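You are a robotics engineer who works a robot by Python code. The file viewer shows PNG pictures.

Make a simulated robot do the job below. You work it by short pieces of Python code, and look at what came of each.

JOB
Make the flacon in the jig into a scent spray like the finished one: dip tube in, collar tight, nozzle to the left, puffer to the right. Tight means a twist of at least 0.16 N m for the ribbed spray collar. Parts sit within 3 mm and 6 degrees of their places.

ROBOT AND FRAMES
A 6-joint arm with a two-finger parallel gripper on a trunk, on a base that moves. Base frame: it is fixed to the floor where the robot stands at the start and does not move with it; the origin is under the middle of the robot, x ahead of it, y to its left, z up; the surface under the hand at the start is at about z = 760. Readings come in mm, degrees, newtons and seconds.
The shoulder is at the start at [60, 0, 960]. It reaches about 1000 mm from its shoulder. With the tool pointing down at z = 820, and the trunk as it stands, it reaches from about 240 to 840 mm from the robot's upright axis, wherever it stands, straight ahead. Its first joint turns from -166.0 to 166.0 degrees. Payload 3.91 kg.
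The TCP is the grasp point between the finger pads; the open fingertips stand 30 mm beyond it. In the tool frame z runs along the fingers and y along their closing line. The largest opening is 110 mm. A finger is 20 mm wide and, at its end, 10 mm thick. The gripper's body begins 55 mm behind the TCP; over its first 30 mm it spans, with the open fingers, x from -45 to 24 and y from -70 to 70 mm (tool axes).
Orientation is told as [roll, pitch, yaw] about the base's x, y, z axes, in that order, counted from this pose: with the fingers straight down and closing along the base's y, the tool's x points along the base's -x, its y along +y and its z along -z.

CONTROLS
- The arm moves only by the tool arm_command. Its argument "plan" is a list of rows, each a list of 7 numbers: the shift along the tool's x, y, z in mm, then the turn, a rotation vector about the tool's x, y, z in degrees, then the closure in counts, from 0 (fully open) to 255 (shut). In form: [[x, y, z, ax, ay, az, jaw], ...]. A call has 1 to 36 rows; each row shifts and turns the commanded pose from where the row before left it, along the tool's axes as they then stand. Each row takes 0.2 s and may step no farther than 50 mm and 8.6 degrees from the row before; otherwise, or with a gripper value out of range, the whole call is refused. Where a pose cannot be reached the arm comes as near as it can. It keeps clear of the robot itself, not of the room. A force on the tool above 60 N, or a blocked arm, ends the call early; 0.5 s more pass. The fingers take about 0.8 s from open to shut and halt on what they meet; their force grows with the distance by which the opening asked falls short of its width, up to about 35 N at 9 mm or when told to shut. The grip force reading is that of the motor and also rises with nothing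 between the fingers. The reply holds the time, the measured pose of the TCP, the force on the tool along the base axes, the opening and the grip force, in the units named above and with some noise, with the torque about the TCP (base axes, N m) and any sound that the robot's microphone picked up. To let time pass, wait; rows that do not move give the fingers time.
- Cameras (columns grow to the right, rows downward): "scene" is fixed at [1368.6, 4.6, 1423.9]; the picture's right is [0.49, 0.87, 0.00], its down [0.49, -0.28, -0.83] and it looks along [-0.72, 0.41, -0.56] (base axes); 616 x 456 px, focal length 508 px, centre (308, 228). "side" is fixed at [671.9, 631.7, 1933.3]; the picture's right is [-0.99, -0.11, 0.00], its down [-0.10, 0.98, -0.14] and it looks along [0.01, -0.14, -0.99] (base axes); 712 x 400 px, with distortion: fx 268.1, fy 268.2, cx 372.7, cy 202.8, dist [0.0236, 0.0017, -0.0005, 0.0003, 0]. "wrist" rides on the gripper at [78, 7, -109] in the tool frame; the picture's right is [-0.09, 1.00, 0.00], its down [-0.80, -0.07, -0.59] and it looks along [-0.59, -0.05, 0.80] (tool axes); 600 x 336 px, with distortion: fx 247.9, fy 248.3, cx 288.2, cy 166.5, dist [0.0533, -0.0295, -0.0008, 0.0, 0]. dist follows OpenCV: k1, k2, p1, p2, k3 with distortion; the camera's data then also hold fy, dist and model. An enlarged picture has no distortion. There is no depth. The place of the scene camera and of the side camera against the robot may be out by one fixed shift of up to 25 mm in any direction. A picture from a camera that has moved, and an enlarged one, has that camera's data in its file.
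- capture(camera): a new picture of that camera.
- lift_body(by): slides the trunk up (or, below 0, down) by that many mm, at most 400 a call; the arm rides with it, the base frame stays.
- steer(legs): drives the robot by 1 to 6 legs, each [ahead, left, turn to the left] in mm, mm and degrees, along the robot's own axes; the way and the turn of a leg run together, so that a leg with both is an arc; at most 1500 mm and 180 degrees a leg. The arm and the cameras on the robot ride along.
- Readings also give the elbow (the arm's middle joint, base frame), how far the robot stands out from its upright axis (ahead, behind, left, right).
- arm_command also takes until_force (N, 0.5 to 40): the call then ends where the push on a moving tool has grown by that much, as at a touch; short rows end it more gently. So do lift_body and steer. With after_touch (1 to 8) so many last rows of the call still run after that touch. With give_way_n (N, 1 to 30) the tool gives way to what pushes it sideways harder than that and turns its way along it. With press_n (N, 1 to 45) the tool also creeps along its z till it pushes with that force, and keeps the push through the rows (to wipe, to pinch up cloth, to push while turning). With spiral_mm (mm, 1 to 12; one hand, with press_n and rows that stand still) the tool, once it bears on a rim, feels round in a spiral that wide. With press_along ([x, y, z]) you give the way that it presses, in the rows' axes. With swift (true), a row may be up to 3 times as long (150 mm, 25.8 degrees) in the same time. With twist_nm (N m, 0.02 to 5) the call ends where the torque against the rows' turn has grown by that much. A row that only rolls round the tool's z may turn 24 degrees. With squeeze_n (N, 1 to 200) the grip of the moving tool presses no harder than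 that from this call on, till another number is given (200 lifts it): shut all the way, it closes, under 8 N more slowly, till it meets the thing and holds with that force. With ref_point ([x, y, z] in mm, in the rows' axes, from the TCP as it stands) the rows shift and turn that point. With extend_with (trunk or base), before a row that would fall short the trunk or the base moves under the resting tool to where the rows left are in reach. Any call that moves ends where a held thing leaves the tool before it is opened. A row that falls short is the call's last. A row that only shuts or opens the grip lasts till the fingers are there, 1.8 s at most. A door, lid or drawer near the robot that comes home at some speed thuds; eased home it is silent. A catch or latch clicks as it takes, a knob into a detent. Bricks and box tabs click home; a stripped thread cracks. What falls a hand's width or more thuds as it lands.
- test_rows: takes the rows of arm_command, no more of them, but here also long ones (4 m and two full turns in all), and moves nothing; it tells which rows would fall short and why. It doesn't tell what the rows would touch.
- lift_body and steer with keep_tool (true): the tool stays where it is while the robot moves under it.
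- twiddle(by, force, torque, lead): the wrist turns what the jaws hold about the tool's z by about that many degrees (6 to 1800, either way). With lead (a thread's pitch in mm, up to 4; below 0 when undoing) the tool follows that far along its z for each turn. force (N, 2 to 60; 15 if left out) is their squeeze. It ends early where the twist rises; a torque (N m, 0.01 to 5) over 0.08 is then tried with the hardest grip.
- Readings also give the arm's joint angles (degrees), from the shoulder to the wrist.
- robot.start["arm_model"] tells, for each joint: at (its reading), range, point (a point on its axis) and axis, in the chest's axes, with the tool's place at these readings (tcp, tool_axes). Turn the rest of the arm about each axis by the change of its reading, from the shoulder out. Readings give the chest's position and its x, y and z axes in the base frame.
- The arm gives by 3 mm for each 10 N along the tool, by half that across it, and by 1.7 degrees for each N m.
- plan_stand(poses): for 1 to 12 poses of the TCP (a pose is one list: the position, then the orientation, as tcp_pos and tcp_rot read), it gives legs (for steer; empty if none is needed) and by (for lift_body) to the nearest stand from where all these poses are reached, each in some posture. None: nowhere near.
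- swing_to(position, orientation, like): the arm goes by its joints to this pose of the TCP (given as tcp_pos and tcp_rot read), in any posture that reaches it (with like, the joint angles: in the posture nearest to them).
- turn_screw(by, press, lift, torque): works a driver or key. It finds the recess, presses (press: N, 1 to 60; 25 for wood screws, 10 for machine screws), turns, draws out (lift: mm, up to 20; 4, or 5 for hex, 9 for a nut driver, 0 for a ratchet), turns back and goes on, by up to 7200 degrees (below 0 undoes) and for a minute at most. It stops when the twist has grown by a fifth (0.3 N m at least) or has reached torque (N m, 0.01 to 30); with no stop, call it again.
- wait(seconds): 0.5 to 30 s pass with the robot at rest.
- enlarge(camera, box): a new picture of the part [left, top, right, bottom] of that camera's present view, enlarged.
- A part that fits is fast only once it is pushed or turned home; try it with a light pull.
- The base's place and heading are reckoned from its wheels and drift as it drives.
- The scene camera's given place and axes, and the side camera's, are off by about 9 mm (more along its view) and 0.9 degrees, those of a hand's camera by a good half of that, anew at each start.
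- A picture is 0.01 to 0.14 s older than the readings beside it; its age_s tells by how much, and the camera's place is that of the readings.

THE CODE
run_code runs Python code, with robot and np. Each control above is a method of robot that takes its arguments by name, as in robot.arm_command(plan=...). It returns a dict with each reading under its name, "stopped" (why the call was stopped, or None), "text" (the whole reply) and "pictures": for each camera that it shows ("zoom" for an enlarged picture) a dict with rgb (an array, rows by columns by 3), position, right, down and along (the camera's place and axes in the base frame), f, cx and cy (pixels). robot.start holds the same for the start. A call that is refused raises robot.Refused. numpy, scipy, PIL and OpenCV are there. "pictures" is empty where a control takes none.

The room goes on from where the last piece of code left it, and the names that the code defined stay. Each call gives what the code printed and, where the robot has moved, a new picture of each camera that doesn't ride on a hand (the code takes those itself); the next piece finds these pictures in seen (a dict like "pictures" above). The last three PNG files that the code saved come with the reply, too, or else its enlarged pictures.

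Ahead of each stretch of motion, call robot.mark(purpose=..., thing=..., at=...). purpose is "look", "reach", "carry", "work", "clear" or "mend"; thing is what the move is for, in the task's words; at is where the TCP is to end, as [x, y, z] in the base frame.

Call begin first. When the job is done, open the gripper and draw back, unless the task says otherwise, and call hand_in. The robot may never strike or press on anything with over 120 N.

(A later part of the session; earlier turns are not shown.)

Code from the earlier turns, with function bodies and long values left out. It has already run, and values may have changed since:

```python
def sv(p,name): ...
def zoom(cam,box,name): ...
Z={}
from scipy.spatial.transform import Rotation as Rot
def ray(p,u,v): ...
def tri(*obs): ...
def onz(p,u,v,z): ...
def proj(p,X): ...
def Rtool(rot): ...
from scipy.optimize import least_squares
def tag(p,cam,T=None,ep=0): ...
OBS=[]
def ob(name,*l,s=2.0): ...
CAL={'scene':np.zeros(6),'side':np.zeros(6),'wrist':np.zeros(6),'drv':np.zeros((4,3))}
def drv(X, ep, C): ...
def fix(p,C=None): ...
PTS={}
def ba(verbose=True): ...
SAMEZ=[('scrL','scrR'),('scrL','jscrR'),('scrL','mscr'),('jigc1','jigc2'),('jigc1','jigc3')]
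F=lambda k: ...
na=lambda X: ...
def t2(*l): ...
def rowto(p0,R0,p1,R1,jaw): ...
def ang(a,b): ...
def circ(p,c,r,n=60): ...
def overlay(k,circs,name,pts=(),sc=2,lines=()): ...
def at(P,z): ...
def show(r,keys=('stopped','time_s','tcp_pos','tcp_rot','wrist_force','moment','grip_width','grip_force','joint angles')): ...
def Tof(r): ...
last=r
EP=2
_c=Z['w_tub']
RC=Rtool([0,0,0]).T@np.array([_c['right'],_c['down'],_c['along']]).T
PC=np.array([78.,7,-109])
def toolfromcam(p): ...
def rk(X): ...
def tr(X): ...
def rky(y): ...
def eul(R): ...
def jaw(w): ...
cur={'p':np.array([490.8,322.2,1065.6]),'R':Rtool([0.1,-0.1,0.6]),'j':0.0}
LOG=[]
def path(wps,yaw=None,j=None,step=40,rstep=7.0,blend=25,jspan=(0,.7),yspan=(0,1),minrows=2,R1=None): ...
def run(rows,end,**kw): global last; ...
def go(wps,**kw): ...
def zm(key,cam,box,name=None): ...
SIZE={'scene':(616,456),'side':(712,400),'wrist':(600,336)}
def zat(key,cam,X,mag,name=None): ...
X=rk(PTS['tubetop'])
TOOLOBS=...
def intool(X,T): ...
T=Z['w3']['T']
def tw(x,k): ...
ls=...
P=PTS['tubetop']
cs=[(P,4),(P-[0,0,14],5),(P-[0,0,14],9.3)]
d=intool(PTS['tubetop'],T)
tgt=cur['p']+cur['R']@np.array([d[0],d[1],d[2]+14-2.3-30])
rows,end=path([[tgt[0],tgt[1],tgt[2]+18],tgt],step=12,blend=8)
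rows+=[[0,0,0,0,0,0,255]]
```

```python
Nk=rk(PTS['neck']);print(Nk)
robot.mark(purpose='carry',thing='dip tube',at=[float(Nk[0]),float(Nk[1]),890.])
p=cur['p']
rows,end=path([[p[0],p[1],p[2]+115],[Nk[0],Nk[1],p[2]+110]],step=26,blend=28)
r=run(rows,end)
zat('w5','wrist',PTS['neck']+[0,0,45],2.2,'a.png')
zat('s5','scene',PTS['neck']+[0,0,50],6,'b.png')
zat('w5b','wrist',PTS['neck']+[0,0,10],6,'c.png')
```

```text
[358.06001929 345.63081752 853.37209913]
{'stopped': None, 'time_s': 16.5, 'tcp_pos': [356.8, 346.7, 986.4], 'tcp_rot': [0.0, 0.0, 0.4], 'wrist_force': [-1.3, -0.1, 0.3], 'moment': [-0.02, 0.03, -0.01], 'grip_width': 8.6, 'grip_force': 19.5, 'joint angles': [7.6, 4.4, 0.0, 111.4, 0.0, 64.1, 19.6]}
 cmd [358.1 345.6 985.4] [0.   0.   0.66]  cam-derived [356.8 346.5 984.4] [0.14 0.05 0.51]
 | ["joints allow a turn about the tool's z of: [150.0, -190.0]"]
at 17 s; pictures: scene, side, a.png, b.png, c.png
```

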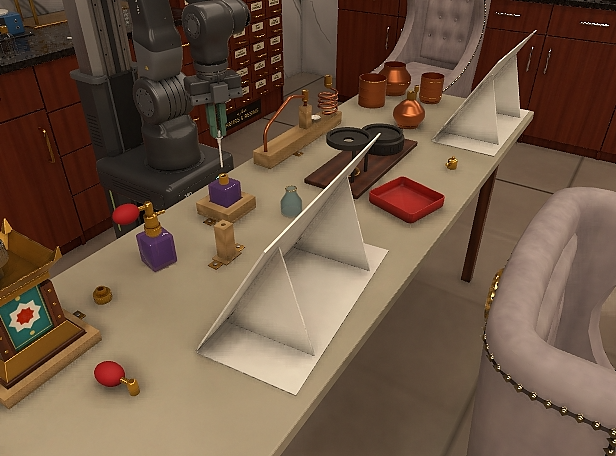

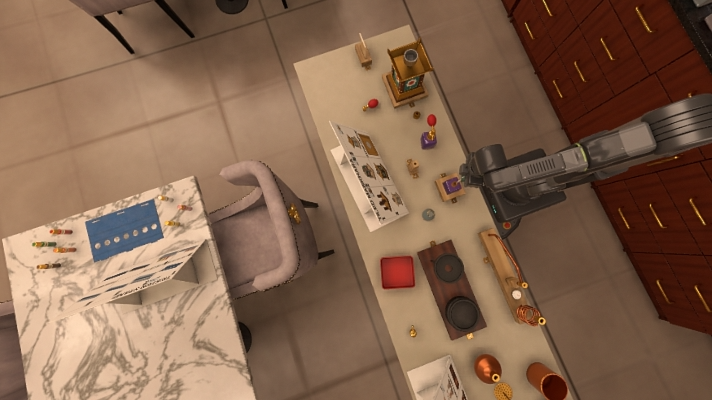

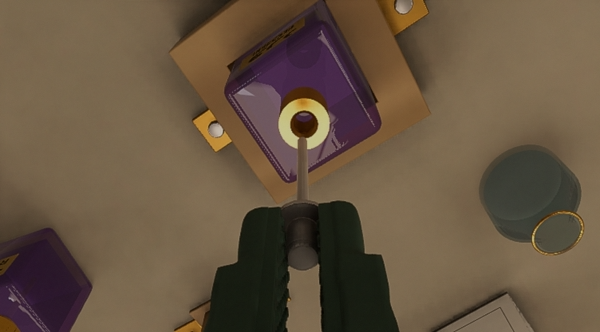

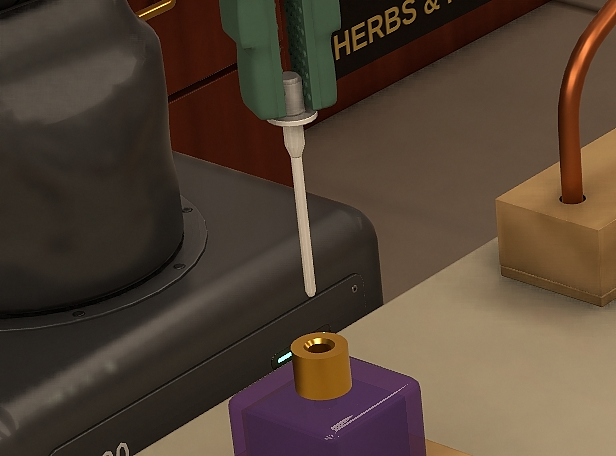

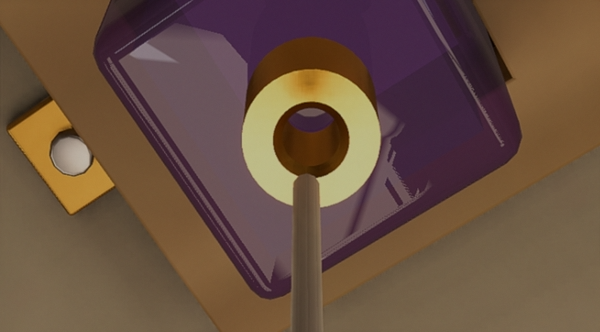

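```python
ob('neck',('w5b',311.5,138.5),('s5',320,345),s=1.5)
ob('jscrR',('w5b',70,154));ob('vase',('w5',558,233))
ob('jscrL',('w5',403,5),('d_fla',461,367))
ba()
T=Z['w5b']['T']
tip=tri((F('w5b'),306.5,185),(F('s5'),311,291));print('tip',tip,intool(tip[0],T))
kn=tri((F('w5'),303,258),(F('s5'),290,75));print('knob',kn,intool(kn[0],T))
print('neck',intool(PTS['neck'],T))
P=PTS['neck'];ft=tw([0,0,32.3],'w5b')
cs=[(P,11.5),(P,6.3),(P-[0,0,2],4.6),(P-[0,0,17],11.5),(tip[0],2.2),(ft,9.3)]
overlay('w5b',cs,'a.png');overlay('s5',cs,'b.png',lines=[(tw([0,0,0],'w5b'),tw([0,0,130],'w5b'))])
```

```text
scene [-3.62, -9.26, -2.25, -0.12, -0.02, -0.24]
side [5.93, -10.51, 17.79, -0.14, 0.18, 0.37]
wrist [-3.18, 0.21, 0.07, 0.77, 0.19, 0.83]
drv [[0.0, 0.0, -0.0], [0.0, -0.0, 0.0], [-1.11, 1.12, -0.54], [-0.0, -0.0, 0.0]]
cost 17.7 n 214
cardF [528.  480.6 758.5]
cardL [ 658.5  558.3 1026.2]
cardR [ 879.6  208.5 1024.3]
collar [535.1  16.7 782.2]
finbulb [486.8  98.9 896.7]
finnoz [468.8 174.5 869.7]
fintop [476.3 144.2 903.5]
hc1 [549.3 267.8 839.7]
hc2 [536.9 292.4 839.7]
jigc2 [335.4 277.8 786.7]
jigc3 [383.1 412.2 789. ]
jscrL [331.  400.3 763.8]
jscrR [387. 289. 762.]
mscr [561.4 -35.1 762.1]
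neck [359.7 344.8 853.5]
noztip [472.2 944.2 775.9]
noztop [465.7 974.6 790.6]
pufbulb [744.1 -12.9 774.9]
puftop [782.  14. 782.]
scrL [513.5 306.8 762.1]
scrR [546.6 240.4 762.1]
tubetop [531.  273.7 855.6]
vase [442.9 477.9 822. ]
[('scrL', 'd_fla', [-0.3, 1.0]), ('fintop', 'd_fin', [-1.0, -0.3]), ('cardR', 'd_card', [-0.9, 1.1]), ('vase', 'd_card', [0.2, 1.6]), ('jigc3', 'd_fla', [0.9, -1.1]), ((np.float64(-8.8), np.float64(-55.7), 30), 'w_fL', [0.2, -1.6]), ((np.float64(8.8), np.int64(63), 30), 'd_fla', [-1.6, -2.2]), ((np.float64(-8.8), np.float64(55.7), 30), 's2_hand', [-1.3, -1.2]), ((np.float64(8.8), np.float64(15.7), 30), 's3', [0.9, -1.2])]
tip (array([358.9, 344.1, 876.9]), [0.2, 0.2]) [ -0.13  -0.39 107.51]
knob (array([359.7, 344.5, 966.3]), [0.1, 0.1]) [-0.85  0.23 18.11]
neck [ -0.91   0.24 130.9 ]
at 17 s; pictures: a.png, b.png
```

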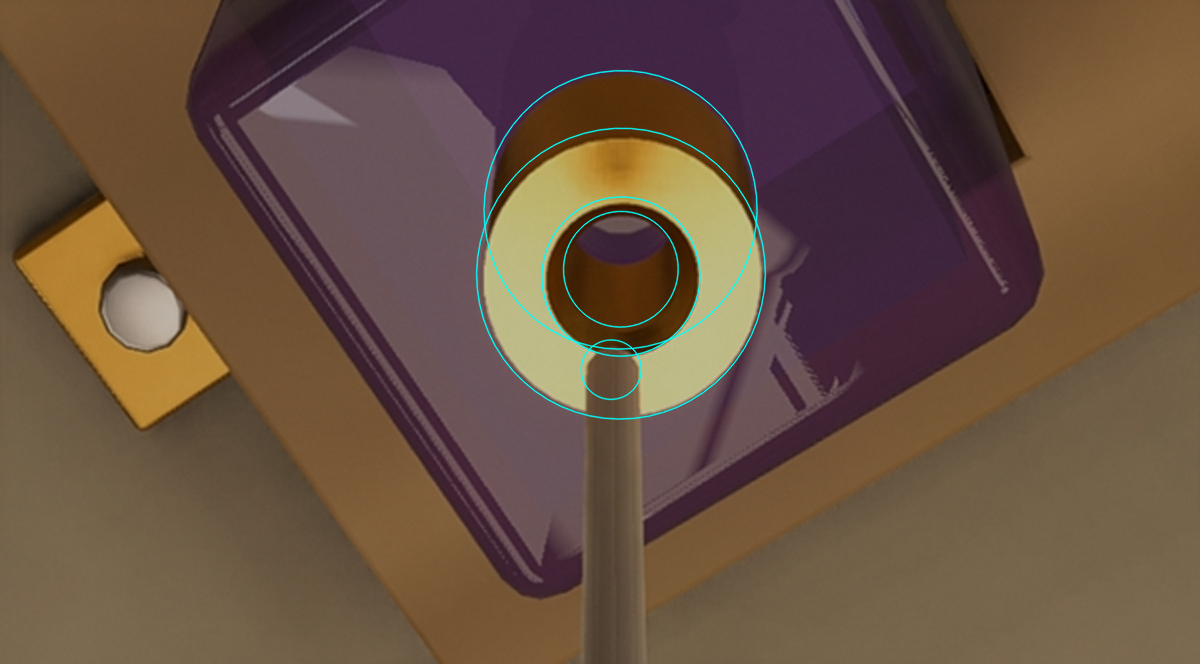

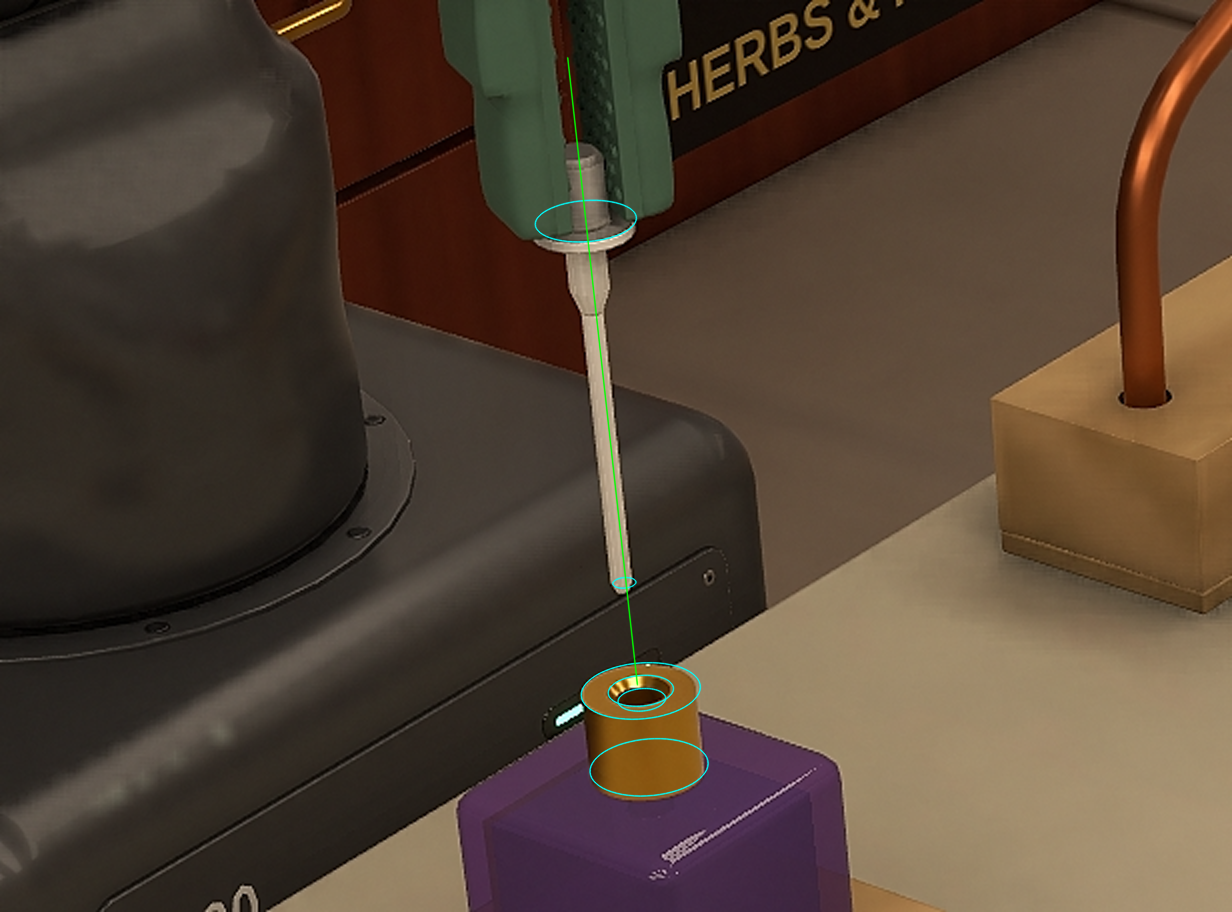

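```python
p=cur['p']+cur['R']@np.array([-0.4,0.3,0])
r=go([[p[0],p[1],p[2]-12],[p[0],p[1],p[2]-70]],step=14,blend=5)
if np.linalg.norm(r['wrist_force'])<4:
    r=go([[p[0],p[1],p[2]-100]],step=3,until_force=7)
zat('w6','wrist',PTS['neck']+[0,0,5],6,'a.png')
zat('s6','scene',PTS['neck']+[0,0,0],6,'b.png')
```

```text
{'stopped': None, 'time_s': 18.4, 'tcp_pos': [358.4, 347.6, 914.5], 'tcp_rot': [0.0, 0.0, 0.4], 'wrist_force': [0.2, -0.3, -0.5], 'moment': [0.02, 0.02, 0.04], 'grip_width': 8.6, 'grip_force': 19.3, 'joint angles': [7.5, 12.4, 0.0, 117.7, 0.0, 49.9, 19.7]}
 cmd [358.5 345.9 915.4] [0.   0.   0.66]  cam-derived [358.4 346.6 915.2] [ 0.   -0.03  0.55]
 | ["joints allow a turn about the tool's z of: [150.0, -190.0]"]
{'stopped': "stopped in row 12: the force on the tool changed by as much as was asked; the commanded pose now lies on the row's line, as far along as the tool got", 'time_s': 21.4, 'tcp_pos': [357.7, 346.6, 890.0], 'tcp_rot': [0.0, 0.0, 0.5], 'wrist_force': [-0.2, 0.4, 0.7], 'moment': [0.01, 0.0, 0.01], 'grip_width': 8.6, 'grip_force': 18.8, 'joint angles': [7.6, 15.9, 0.0, 119.5, 0.0, 44.5, 19.5]}
 cmd [357.7 346.6 890. ] [0.   0.   0.66]  cam-derived [360.1 347.3 889.2] [0.03 0.1  0.5 ]
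 | ["joints allow a turn about the tool's z of: [150.0, -190.0]", "stopped in row 12: the force on the tool changed by as much as was asked; the commanded pose now lies on the row's line, as far along as the tool got"]
at 21 s; pictures: scene, side, a.png, b.png
```

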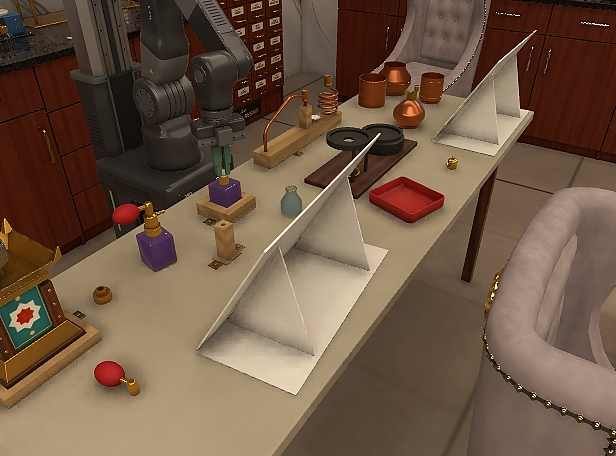

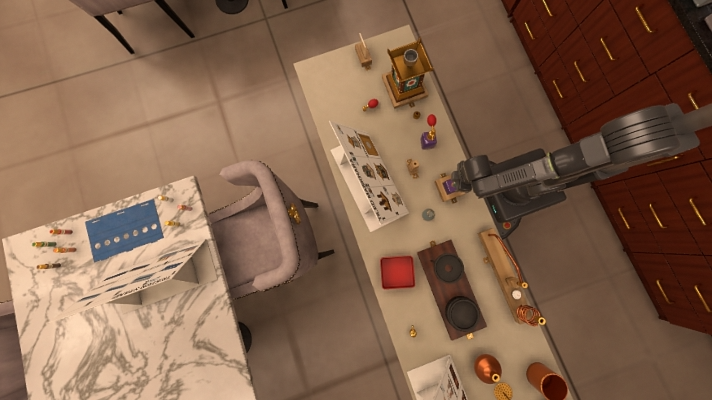

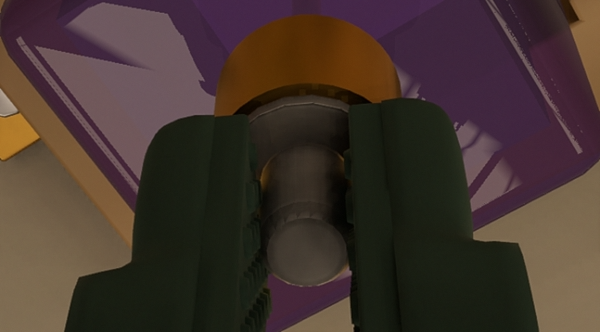

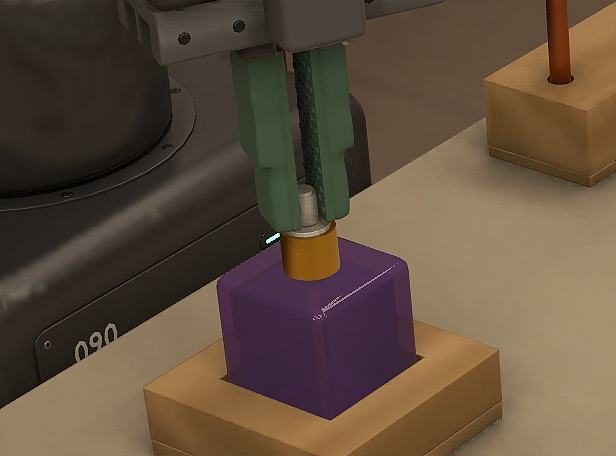

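```python
cur['p']=np.array([358.5,345.9,889.8])
def run(rows,end,**kw):
    global last
    start=cur['p'].copy();R0=cur['R'].copy()
    r=robot.arm_command(plan=[[float(x) for x in q[:6]]+[int(q[6])] for q in rows],**kw); last=r
    cur.update(end)
    c=robot.capture(camera='wrist')['pictures']['wrist']; Tc=toolfromcam(c)
    meas=(np.array(r['tcp_pos'])+Tc[0])/2+[0.3,-0.7,0.3]
    if r['stopped'] or kw.get('press_n'):
        cur['p']=np.array([end['p'][0],end['p'][1],meas[2]])
        if np.linalg.norm(cur['p']-meas)>3: cur['p']=meas
    LOG.append((cur['p'].copy(),eul(cur['R']),np.array(r['tcp_pos']),np.array(r['tcp_rot']),Tc[0],eul(Tc[1])))
    show(r); print(' cmd',cur['p'].round(1),eul(cur['R']).round(2),' cam-derived',Tc[0].round(1),eul(Tc[1]).round(2))
    extra=[l for l in r['text'].split('\n') if not any(l.startswith(k) for k in ('time_s','tcp_','wrist_force','moment','grip_','joint a','elbow','trunk','robot x','stands','chest','stopped'))]
    if extra: print(' |',extra)
    return r
def boxlines(T,lo,hi):
    c=[tr(T[0]+T[1]@np.array([x,y,z])) for x in(lo[0],hi[0]) for y in(lo[1],hi[1]) for z in(lo[2],hi[2])]
    return [(c[i],c[j]) for i in range(8) for j in range(i) if bin(i^j).count('1')==1]
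zat('s6h','scene',tr(cur['p'])+[0,0,90],4.5)
zat('d6h','side',tr(cur['p'])+[0,0,90],6)
T=(cur['p'],cur['R'])
ls=boxlines(T,(-24,-59,-112),(24,59,-55))+boxlines(T,(66,-14,-125),(90,28,-95))
overlay('s6h',[],'a.png',lines=ls);overlay('d6h',[],'b.png',lines=ls)
```

```text
at 21 s; pictures: a.png, b.png
```

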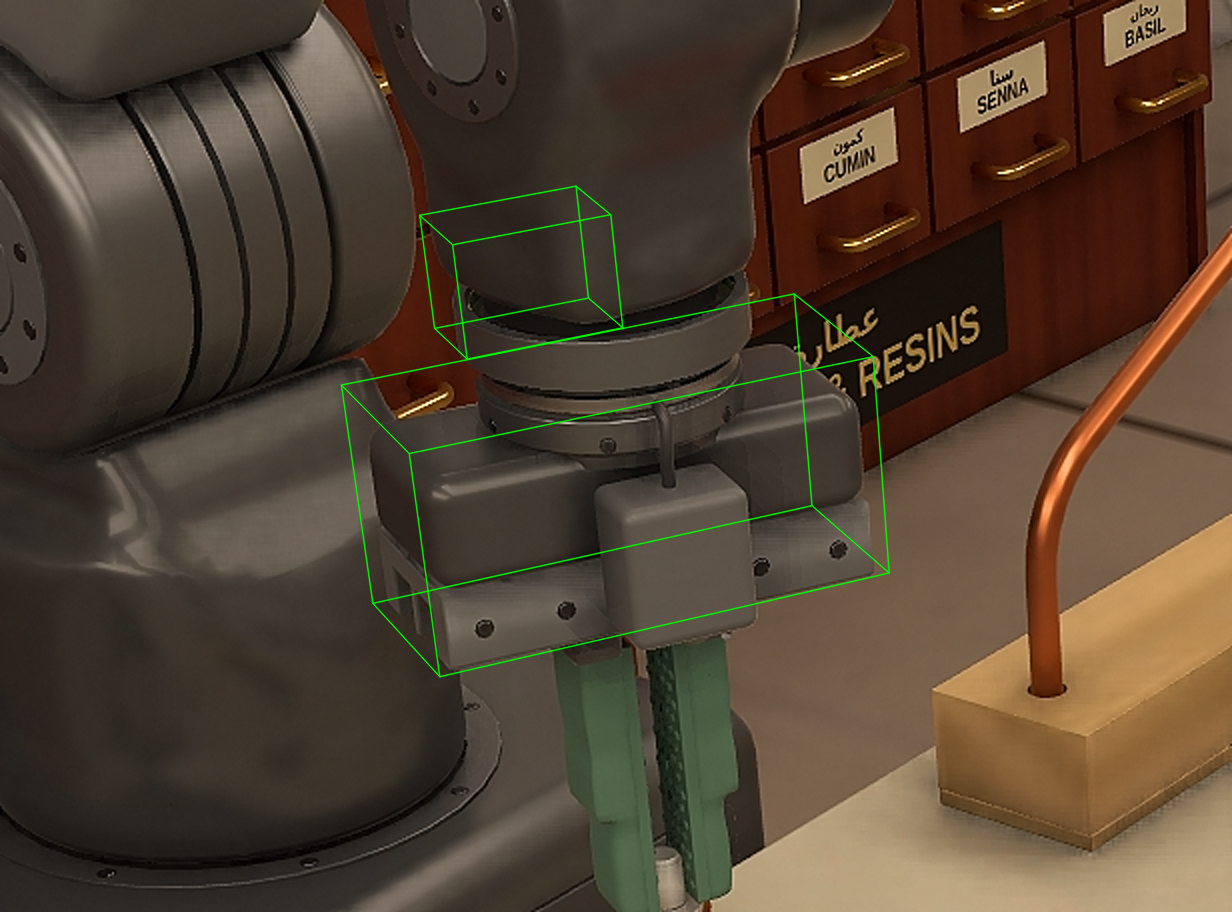

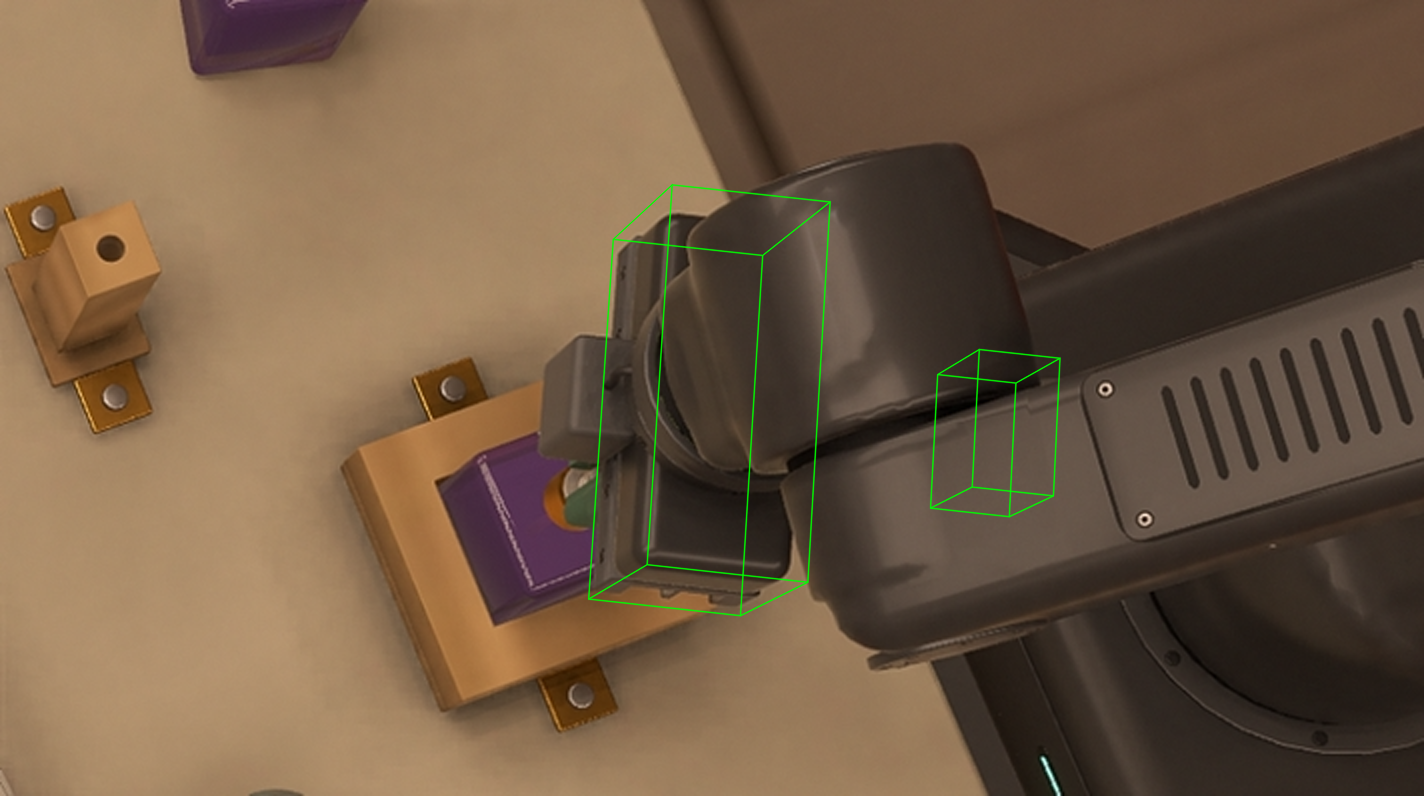

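```python
C=rk(PTS['collar']);print(C)
p=cur['p']
robot.mark(purpose='clear',thing='dip tube',at=[float(p[0]),float(p[1]),960.])
r=run([[0,0,0,0,0,0,jaw(26)]],{'j':jaw(26)})
robot.mark(purpose='reach',thing='collar',at=[float(C[0]),float(C[1]),790.])
r=go([[p[0],p[1],985],[C[0],C[1],985],[C[0],C[1],872]],yaw=rky(-8),j=jaw(52),jspan=(.15,.6),yspan=(.1,.75),blend=[55,45],step=42)
zat('w7','wrist',PTS['collar'],4,'a.png')
zat('s7','scene',PTS['collar']+[0,0,90],3.2,'b.png')
zat('d7','side',PTS['collar']+[0,0,120],6,'c.png')
zat('s7n','scene',PTS['neck']+[0,0,0],6)
zat('d7n','side',PTS['neck']+[0,0,0],6)
```

```text
[536.00460291  20.57455317 782.23804554]
{'stopped': None, 'time_s': 22.2, 'tcp_pos': [357.5, 346.9, 889.7], 'tcp_rot': [0.0, 0.1, 0.4], 'wrist_force': [0.0, 0.3, -0.6], 'moment': [0.02, 0.0, 0.01], 'grip_width': 25.8, 'grip_force': 0.1, 'joint angles': [7.6, 16.0, 0.0, 119.6, 0.0, 44.5, 19.6]}
 cmd [358.5 345.9 889.8] [0.   0.   0.66]  cam-derived [359.9 347.7 888.9] [0.04 0.14 0.5 ]
 | ['mean force: [-0.13, -0.01, 0.52]', "joints allow a turn about the tool's z of: [150.0, -190.0]"]
{'stopped': None, 'time_s': 26.4, 'tcp_pos': [535.0, 20.2, 872.1], 'tcp_rot': [0.2, -0.1, -7.4], 'wrist_force': [0.0, 0.2, 0.4], 'moment': [0.01, -0.03, 0.05], 'grip_width': 52.0, 'grip_force': 0.0, 'joint angles': [52.5, 43.8, 0.0, 77.0, 0.1, 59.1, -17.5]}
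 cmd [536.   20.6 872. ] [ 0.    0.   -7.46]  cam-derived [533.7  20.9 870.9] [ 0.23  0.01 -7.4 ]
 | ["joints allow a turn about the tool's z of: [190.0, -150.0]"]
at 26 s; pictures: scene, side, a.png, b.png, c.png
```

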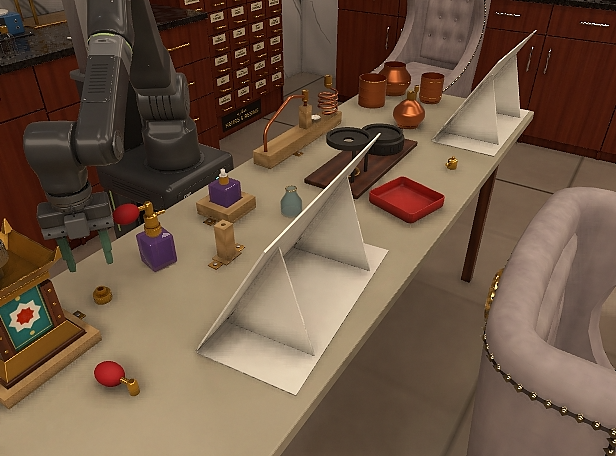

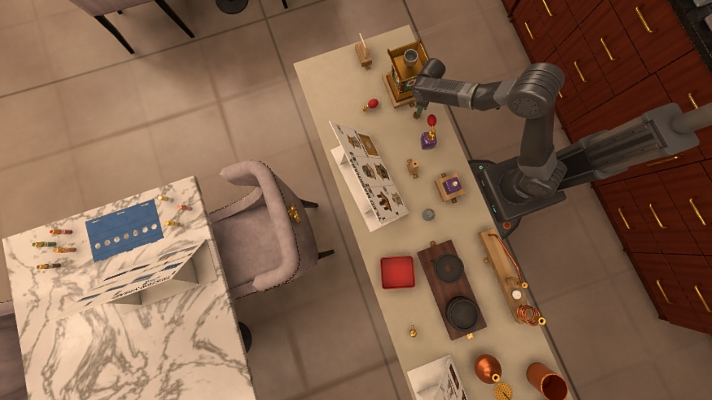

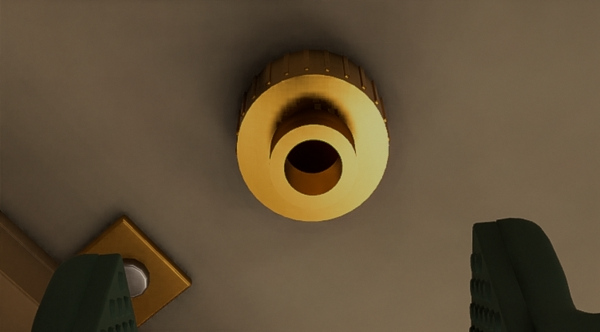

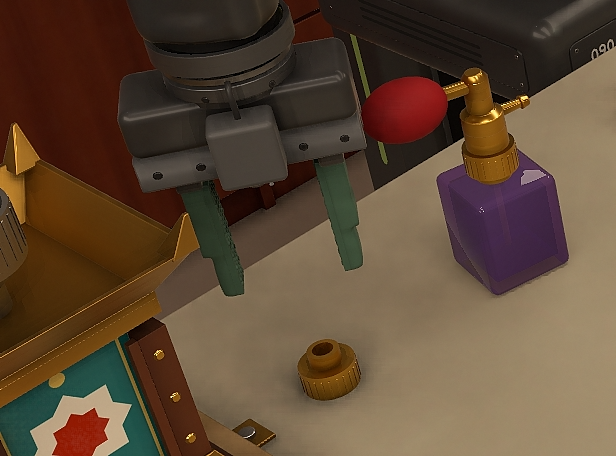

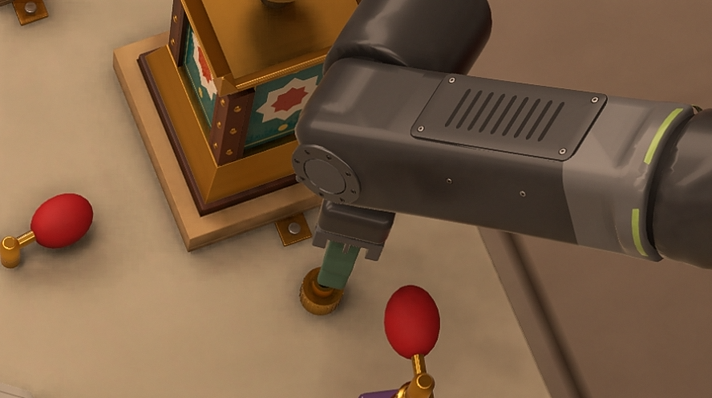

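```python
for k,p in Z.items():
    if p['ep']==0: p['T']=Z['w_tub']['T']
Z['s2_hand']['T']=Z['w2_tub']['T']
def sid(p): return tuple(np.round(p['T'][0],1))
CAL['stop']={}
def Ttrue(p,C=None):
    C=C or CAL; d=C['stop'].get(sid(p),np.zeros(6)); A,t=drv(None,p['ep'],C)
    return A@(p['T'][0]+d[:3])+t, A@Rot.from_rotvec(d[3:],degrees=True).as_matrix()@p['T'][1]
def fix(p,C=None):
    C=C or CAL; c=C[p['cam']]; q=dict(p); dR=Rot.from_rotvec(c[3:],degrees=True).as_matrix()
    if p['cam']=='wrist':
        t,R=Ttrue(p,C); M=R@dR@RC; q['position']=t+R@(PC+c[:3])
    else:
        M=dR@np.array([p['right'],p['down'],p['along']]).T; q['position']=np.array(p['position'])+c[:3]
    q['right'],q['down'],q['along']=M.T
    return q
def tw(x,k): t,R=Ttrue(Z[k]); return t+R@np.array(x,float)
def intool(X,k): t,R=Ttrue(Z[k]); return (R.T@(np.array(X)-t)).round(2)
def ba(verbose=True,thr=0.8):
    names=sorted({o[0] for o in OBS if sum(1 for b in OBS if b[0]==o[0])>1})
    X0=[PTS[n] if n in PTS else tri(*[(fix(Z[k]),u,v) for m,k,u,v,s in OBS if m==n])[0] for n in names]
    keys={o[1] for o in OBS}|{o[1] for o in TOOLOBS}
    stops=sorted({sid(Z[k]) for k in keys if Z[k]['cam']=='wrist'}|{sid(Z[o[1]]) for o in TOOLOBS});ns=len(stops)
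    def unpack(x):
        D=np.zeros((4,3));D[2]=x[21:24]
        return {'scene':x[0:6],'side':x[6:12],'wrist':x[12:18],'drv':D,'stop':dict(zip(stops,x[24:24+6*ns].reshape(-1,6)))},x[18:21],dict(zip(names,x[24+6*ns:].reshape(-1,3)))
    def res(x,lab=None):
        C,sh,P=unpack(x);Fx={k:fix(Z[k],C) for k in keys};r=[]
        for n,k,u,v,s in OBS:
            if n not in P: continue
            f=Fx[k];dist=np.linalg.norm(P[n]-f['position']);sg=np.hypot(s*.75,0.12*f['f']/dist)
            e=proj(f,P[n])-(u,v);r+=list(e/sg)
            if lab is not None: lab.append((n,k,(e*dist/f['f']).round(1)))
        for xt,k,u,v,s in TOOLOBS:
            f=Fx[k];t,R=Ttrue(Z[k],C);X=t+R@np.array(xt,float)
            dist=np.linalg.norm(X-f['position']);sg=np.hypot(s*.75,0.3*f['f']/dist)
            e=proj(f,X)-(u,v);r+=list(e/sg)
            if lab is not None: lab.append((tuple(float(a) for a in xt),k,(e*dist/f['f']).round(1)))
        r+=list(sh/12)+list((C['scene'][:3]-sh)/6)+list((C['side'][:3]-sh)/6)+list(C['scene'][3:]/.6)+list(C['side'][3:]/.6)+list(C['wrist'][:3]/3.5)+list(C['wrist'][3:]/.4)
        r+=list(x[21:24]/[15,15,1.5])+list((x[24:24+6*ns].reshape(-1,6)/[.8,.8,.8,.12,.12,.12]).ravel())
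        r+=[(P[n][2]-P[m][2])/.3 for n,m in SAMEZ if n in P and m in P]
        return np.array(r)
    x0=np.r_[CAL['scene'],CAL['side'],CAL['wrist'],np.zeros(3),CAL['drv'][2],np.ravel([CAL['stop'].get(s,np.zeros(6)) for s in stops]),np.ravel(X0)]
    s=least_squares(res,x0,loss='soft_l1',f_scale=1.5,max_nfev=12)
    C,sh,P=unpack(s.x);CAL.update(C);PTS.update(P)
    lab=[];res(s.x,lab)
    if verbose:
        for k in ('scene','side','wrist'): print(k,C[k].round(2).tolist())
        print('drv',C['drv'][2].round(2),'cost',round(s.cost,1),'n',len(s.fun))
        print({n:P[n].round(1).tolist() for n in P if n in('collar','neck','noztop','noztip','puftop','pufbulb','scrL','fintop') or n.startswith('n_')})
        print([ (a,b,c.tolist()) for a,b,c in lab if np.abs(c).max()>thr])
OBS[:]=[o for o in OBS if not o[0].startswith('jigc')]
SAMEZ.append(('scrL','jscrL'))
ob('collar',('w7',313.5,167),('s7',322,348),s=1.5);ob('fintop',('s7',473,73))
TOOLOBS+=[((8.8,-26.7,30),'w7',120,255,3),((8.8,26.7,30),'w7',473,223,3),((-8.8,-26.7,30),'s7',244,292,2),((-8.8,26.7,30),'s7',346,271,2)]
import time;t0=time.time();ba();print(time.time()-t0)
print('collar in tool',intool(PTS['collar'],'w7'))
P=PTS['collar'];cs=[(P,9),(P,5.8),(P-[0,0,9],9),(P-[0,0,9],16),(P-[0,0,25],16)]
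overlay('w7',cs,'a.png');overlay('s_col',cs,'b.png');sv(Z['s7n'],'c.png')
```

```text
scene [-4.9, -7.9, -5.67, -0.17, 0.11, -0.26]
side [5.21, -9.83, 15.77, -0.18, 0.15, 0.42]
wrist [-2.96, -0.14, 0.7, 0.64, 0.01, 0.78]
drv [-0.81  0.39 -0.52] cost 24.8 n 242
{'collar': [536.2, 17.8, 783.6], 'fintop': [476.6, 144.7, 903.5], 'neck': [360.6, 344.7, 853.9], 'noztip': [472.1, 943.2, 775.2], 'noztop': [465.5, 973.6, 789.8], 'pufbulb': [744.3, -11.8, 775.8], 'puftop': [782.1, 14.9, 782.9], 'scrL': [514.0, 306.9, 762.9]}
[('collar', 'd_fin', [0.1, -1.0]), ('cardR', 'd_card', [-1.0, 0.9]), ('vase', 'd_card', [-0.1, 1.4]), ((-8.8, -55.7, 30.0), 'w_fL', [-0.1, -1.5]), ((8.8, 63.0, 30.0), 'd_fla', [-1.3, -1.7]), ((8.8, 15.7, 30.0), 's3', [0.8, -1.3]), ((-8.8, 26.7, 30.0), 's7', [-1.0, -1.0])]
4.371826648712158
collar in tool [-2.63  2.47 86.63]
at 26 s; pictures: a.png, b.png, c.png
```

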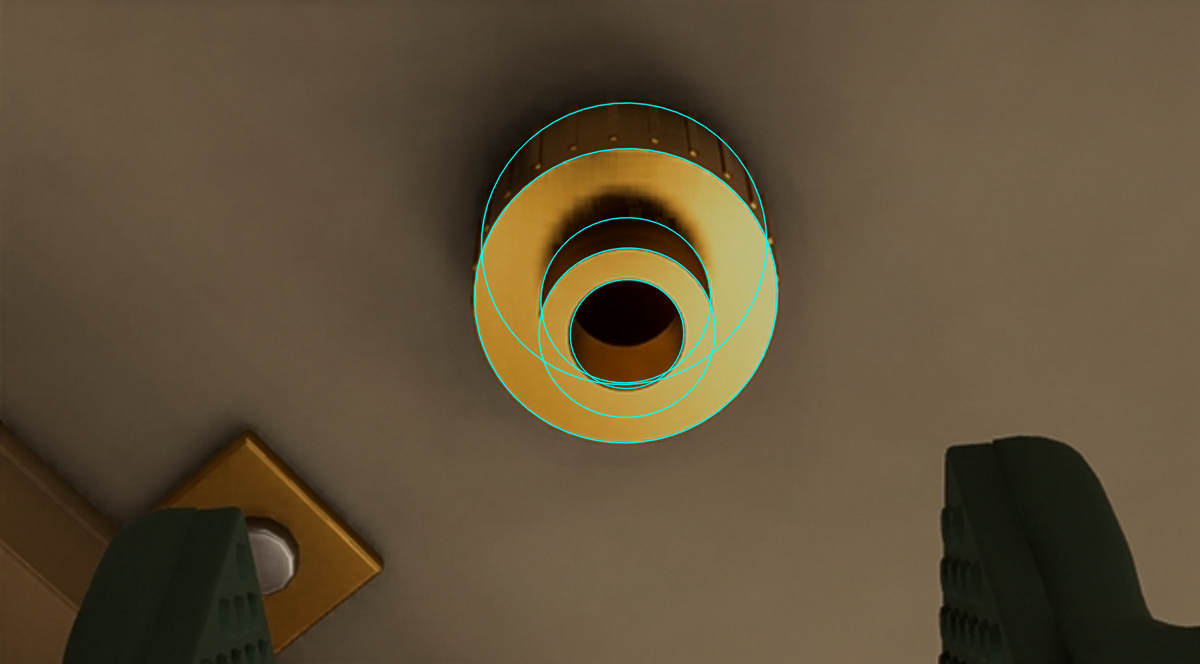

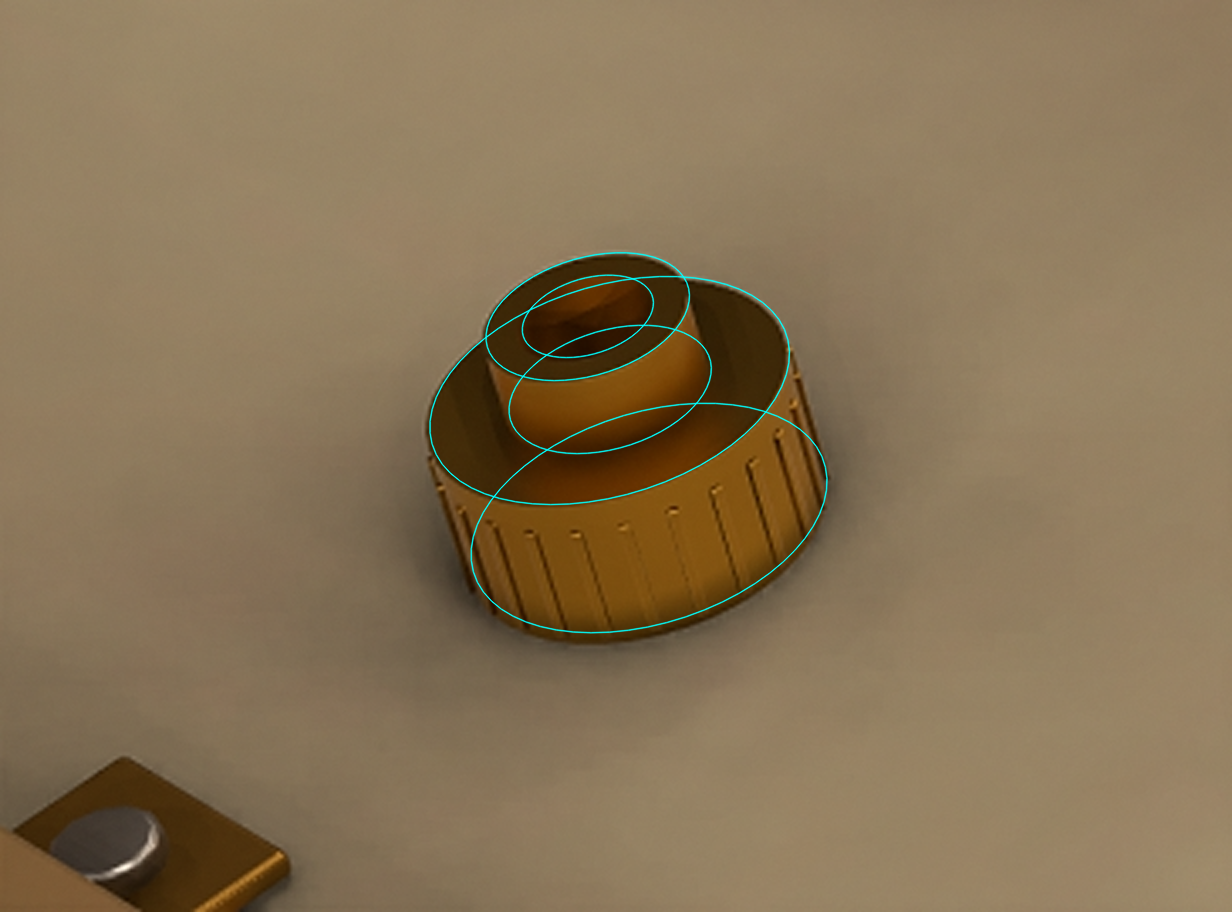

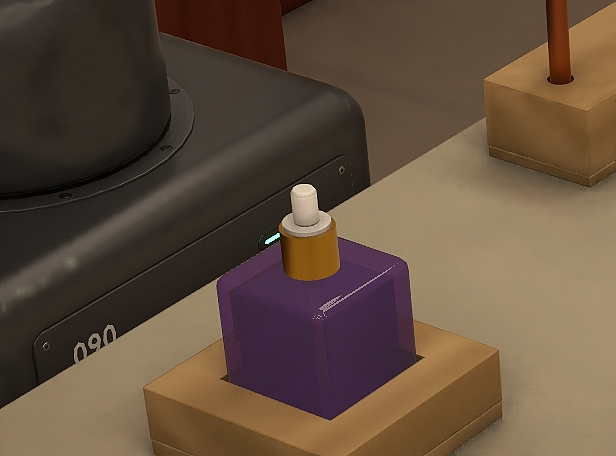

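```python
A2,t2_=drv(None,2,CAL)
def delta(X,k,xt): # commanded shift that brings tool point xt (as at picture k) onto X
    A,t=drv(None,2,CAL); return A.T@(np.array(X)-tw(xt,k))
d=delta(PTS['collar']-[0,0,23.3],'w7',[0,0,30]);print(d)
tgt=cur['p']+d
rows,end=path([[tgt[0],tgt[1],tgt[2]+55],tgt],step=18,blend=10)
r=run(rows,end)
zat('w8','wrist',PTS['collar']-[0,0,10],3.5,'a.png')
zat('s8','scene',PTS['collar']+[0,0,10],6,'b.png')
```

```text
[  2.94245152   2.29549622 -79.92467834]
{'stopped': None, 'time_s': 28.1, 'tcp_pos': [537.3, 23.1, 792.5], 'tcp_rot': [0.2, 0.0, -7.4], 'wrist_force': [0.3, 0.3, -0.4], 'moment': [-0.02, 0.01, 0.01], 'grip_width': 52.0, 'grip_force': 0.0, 'joint angles': [52.1, 51.1, 0.0, 79.1, 0.1, 49.8, -17.1]}
 cmd [538.9  22.9 792.1] [ 0.    0.   -7.46]  cam-derived [538.   23.9 790.7] [ 0.14  0.06 -7.39]
 | ["joints allow a turn about the tool's z of: [190.0, -150.0]"]
at 28 s; pictures: scene, side, a.png, b.png
```

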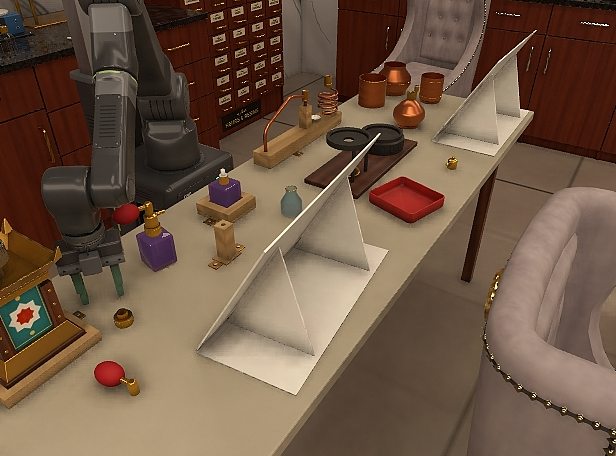

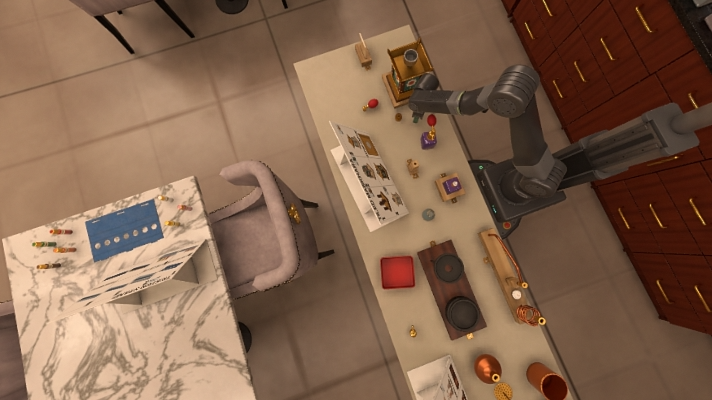

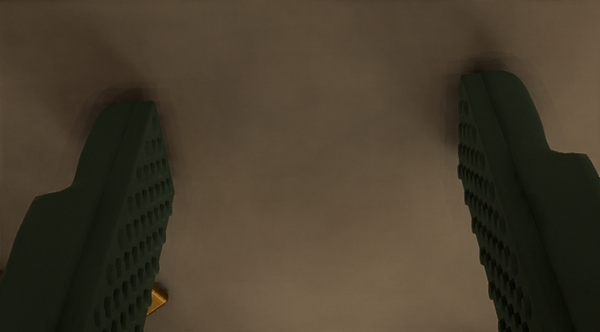

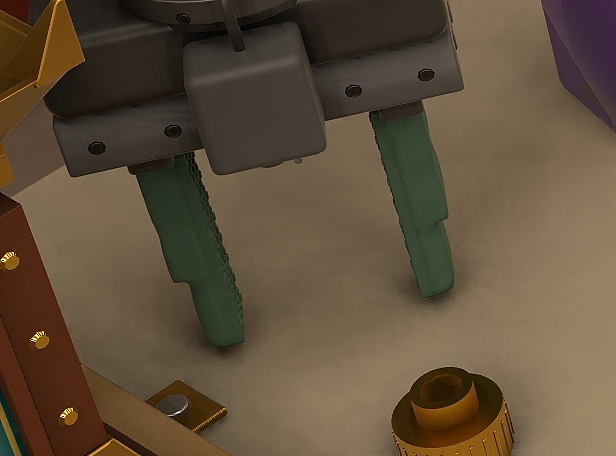

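```python
print(last['text'])
X=onz(F('s8'),443,383,783.6);print(X)
zat('s8c','scene',X-[0,0,10],6,'a.png')
zat('d8c','side',X-[0,0,10],6,'b.png')
zm('s8f','scene',[100,190,200,280])
overlay('s8f',[(PTS['fintop'],4.5)],'c.png',pts=[PTS['finbulb'],PTS['finnoz']],sc=1)
```

```text
time_s: 28.1
tcp_pos: [537.3, 23.1, 792.5]
tcp_rot: [0.2, 0.0, -7.4]
wrist_force: [0.3, 0.3, -0.4]
moment: [-0.02, 0.01, 0.01]
grip_width: 52.0
grip_force: 0.0
joint angles: [52.1, 51.1, 0.0, 79.1, 0.1, 49.8, -17.1]
elbow: [340.3, 183.2, 1270.5]
joints allow a turn about the tool's z of: [190.0, -150.0]
trunk travel left (down, up): [-375.0, 165.0]
robot x, y, heading: [15.8, 282.0, 27.9]
stands out: [454.0, 280.0, 280.0, 532.0]
chest position: [14.6, 280.6, 960.3]
chest axes: [[0.8856, 0.4645, -0.0007], [-0.4645, 0.8856, 0.0017], [0.0015, -0.0012, 1.0]]
[618.1  38.7 783.6]
at 28 s; pictures: a.png, b.png, c.png
```

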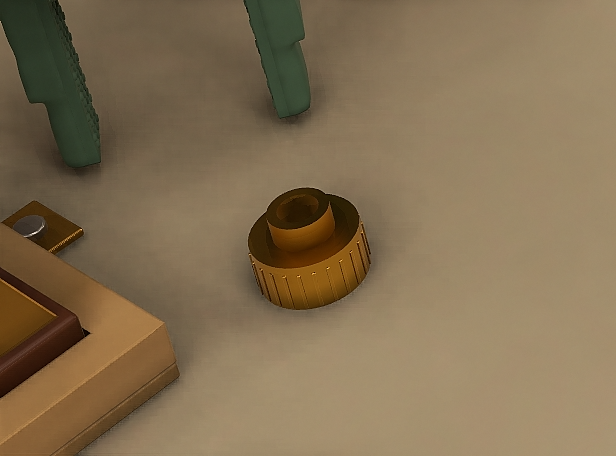

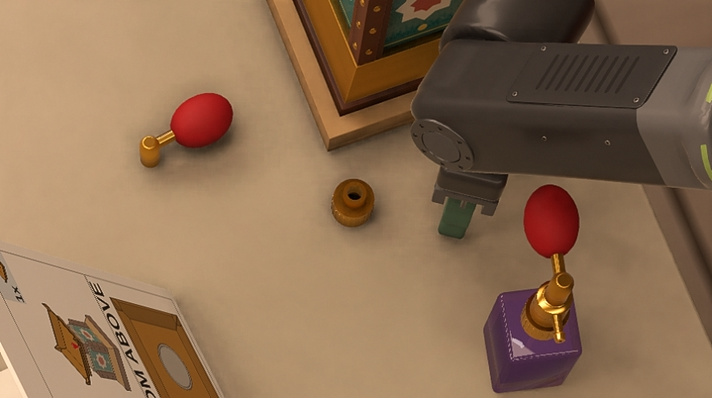

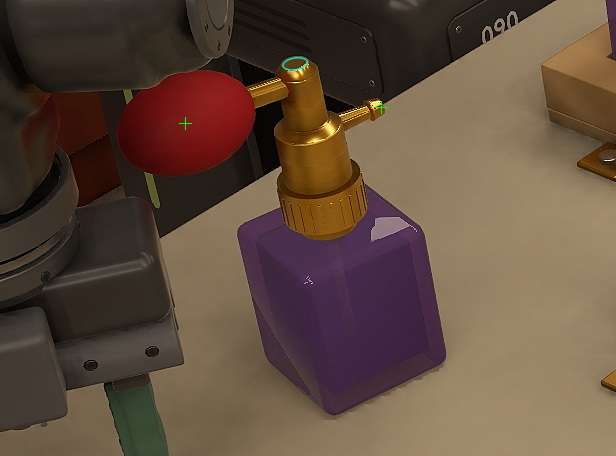

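```python
ob('n_collar',('s8c',298,208),('d8c',354,194),s=1.5)
ob('puftop',('d8c',149,143));ob('fintop',('d8c',565,281))
ob('spike1',('s_mab',121,97),('d_mab',334,214));ob('spike2',('s_mab',10,38),('d_mab',470,169))
TOOLOBS+=[((-8.8,-26.7,30),'s8',244,342,2),((-8.8,26.7,30),'s8',420,296,2)]
ba(); print(na(PTS['n_collar']),na(PTS['spike1']),na(PTS['spike2']))
zat('s8w','scene',tw([0,0,-140],'s8'),3.6);zat('d8w','side',tw([0,0,-170],'s8'),6)
t,R=Ttrue(Z['s8w']);sh=tr([14.6+60*.8856,281+60*.4645,960]);fw=t-sh;fw[2]=0;fw/=np.linalg.norm(fw);lf=np.array([-fw[1],fw[0],0]);print(np.linalg.norm((t-sh)[:2]))
ls=[]
wc=t+[0,0,205]
for l in(-50,45,105):
    c=[wc+lf*l+45*(np.cos(a)*fw+np.sin(a)*np.array([0,0,1])) for a in np.linspace(0,2*np.pi,25)]
    ls+=list(zip(c[:-1],c[1:]))
cs=[(t+[0,0,h],r) for h,r in[(112,36),(130,42),(150,45),(172,48)]]
overlay('s8w',cs,'a.png',lines=ls,pts=[PTS['spike1']]);overlay('d8w',cs,'b.png',lines=ls,pts=[PTS['spike1']])
```

```text
scene [-5.95, -7.07, -8.06, -0.06, 0.13, -0.22]
side [2.84, -10.17, 14.15, -0.17, 0.01, 0.5]
wrist [-2.52, -0.37, 1.13, 0.6, -0.22, 0.69]
drv [-0.02  0.59 -0.51] cost 26.2 n 268
{'collar': [537.5, 19.1, 783.8], 'fintop': [477.8, 145.5, 903.5], 'n_collar': [621.2, 39.3, 783.9], 'neck': [361.9, 344.9, 854.3], 'noztip': [472.7, 941.7, 777.0], 'noztop': [466.1, 972.0, 791.7], 'pufbulb': [745.8, -10.2, 776.7], 'puftop': [783.3, 16.5, 783.6], 'scrL': [515.3, 307.4, 763.7]}
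[('scrL', 'd_fla', [-0.2, 0.9]), ('cardR', 'd_card', [-0.8, 1.0]), ('vase', 'd_card', [0.0, 1.5]), ((-8.8, -55.7, 30.0), 'w_fL', [-0.2, -1.6]), ((8.8, 63.0, 30.0), 'd_fla', [-1.1, -1.5]), ((8.8, 15.7, 30.0), 's3', [0.8, -1.3]), ((-8.8, 26.7, 30.0), 's7', [-1.0, -1.1])]
(572, -245, 784) (563, -309, 963) (418, -309, 962)
549.5184494104417
at 28 s; pictures: a.png, b.png
```

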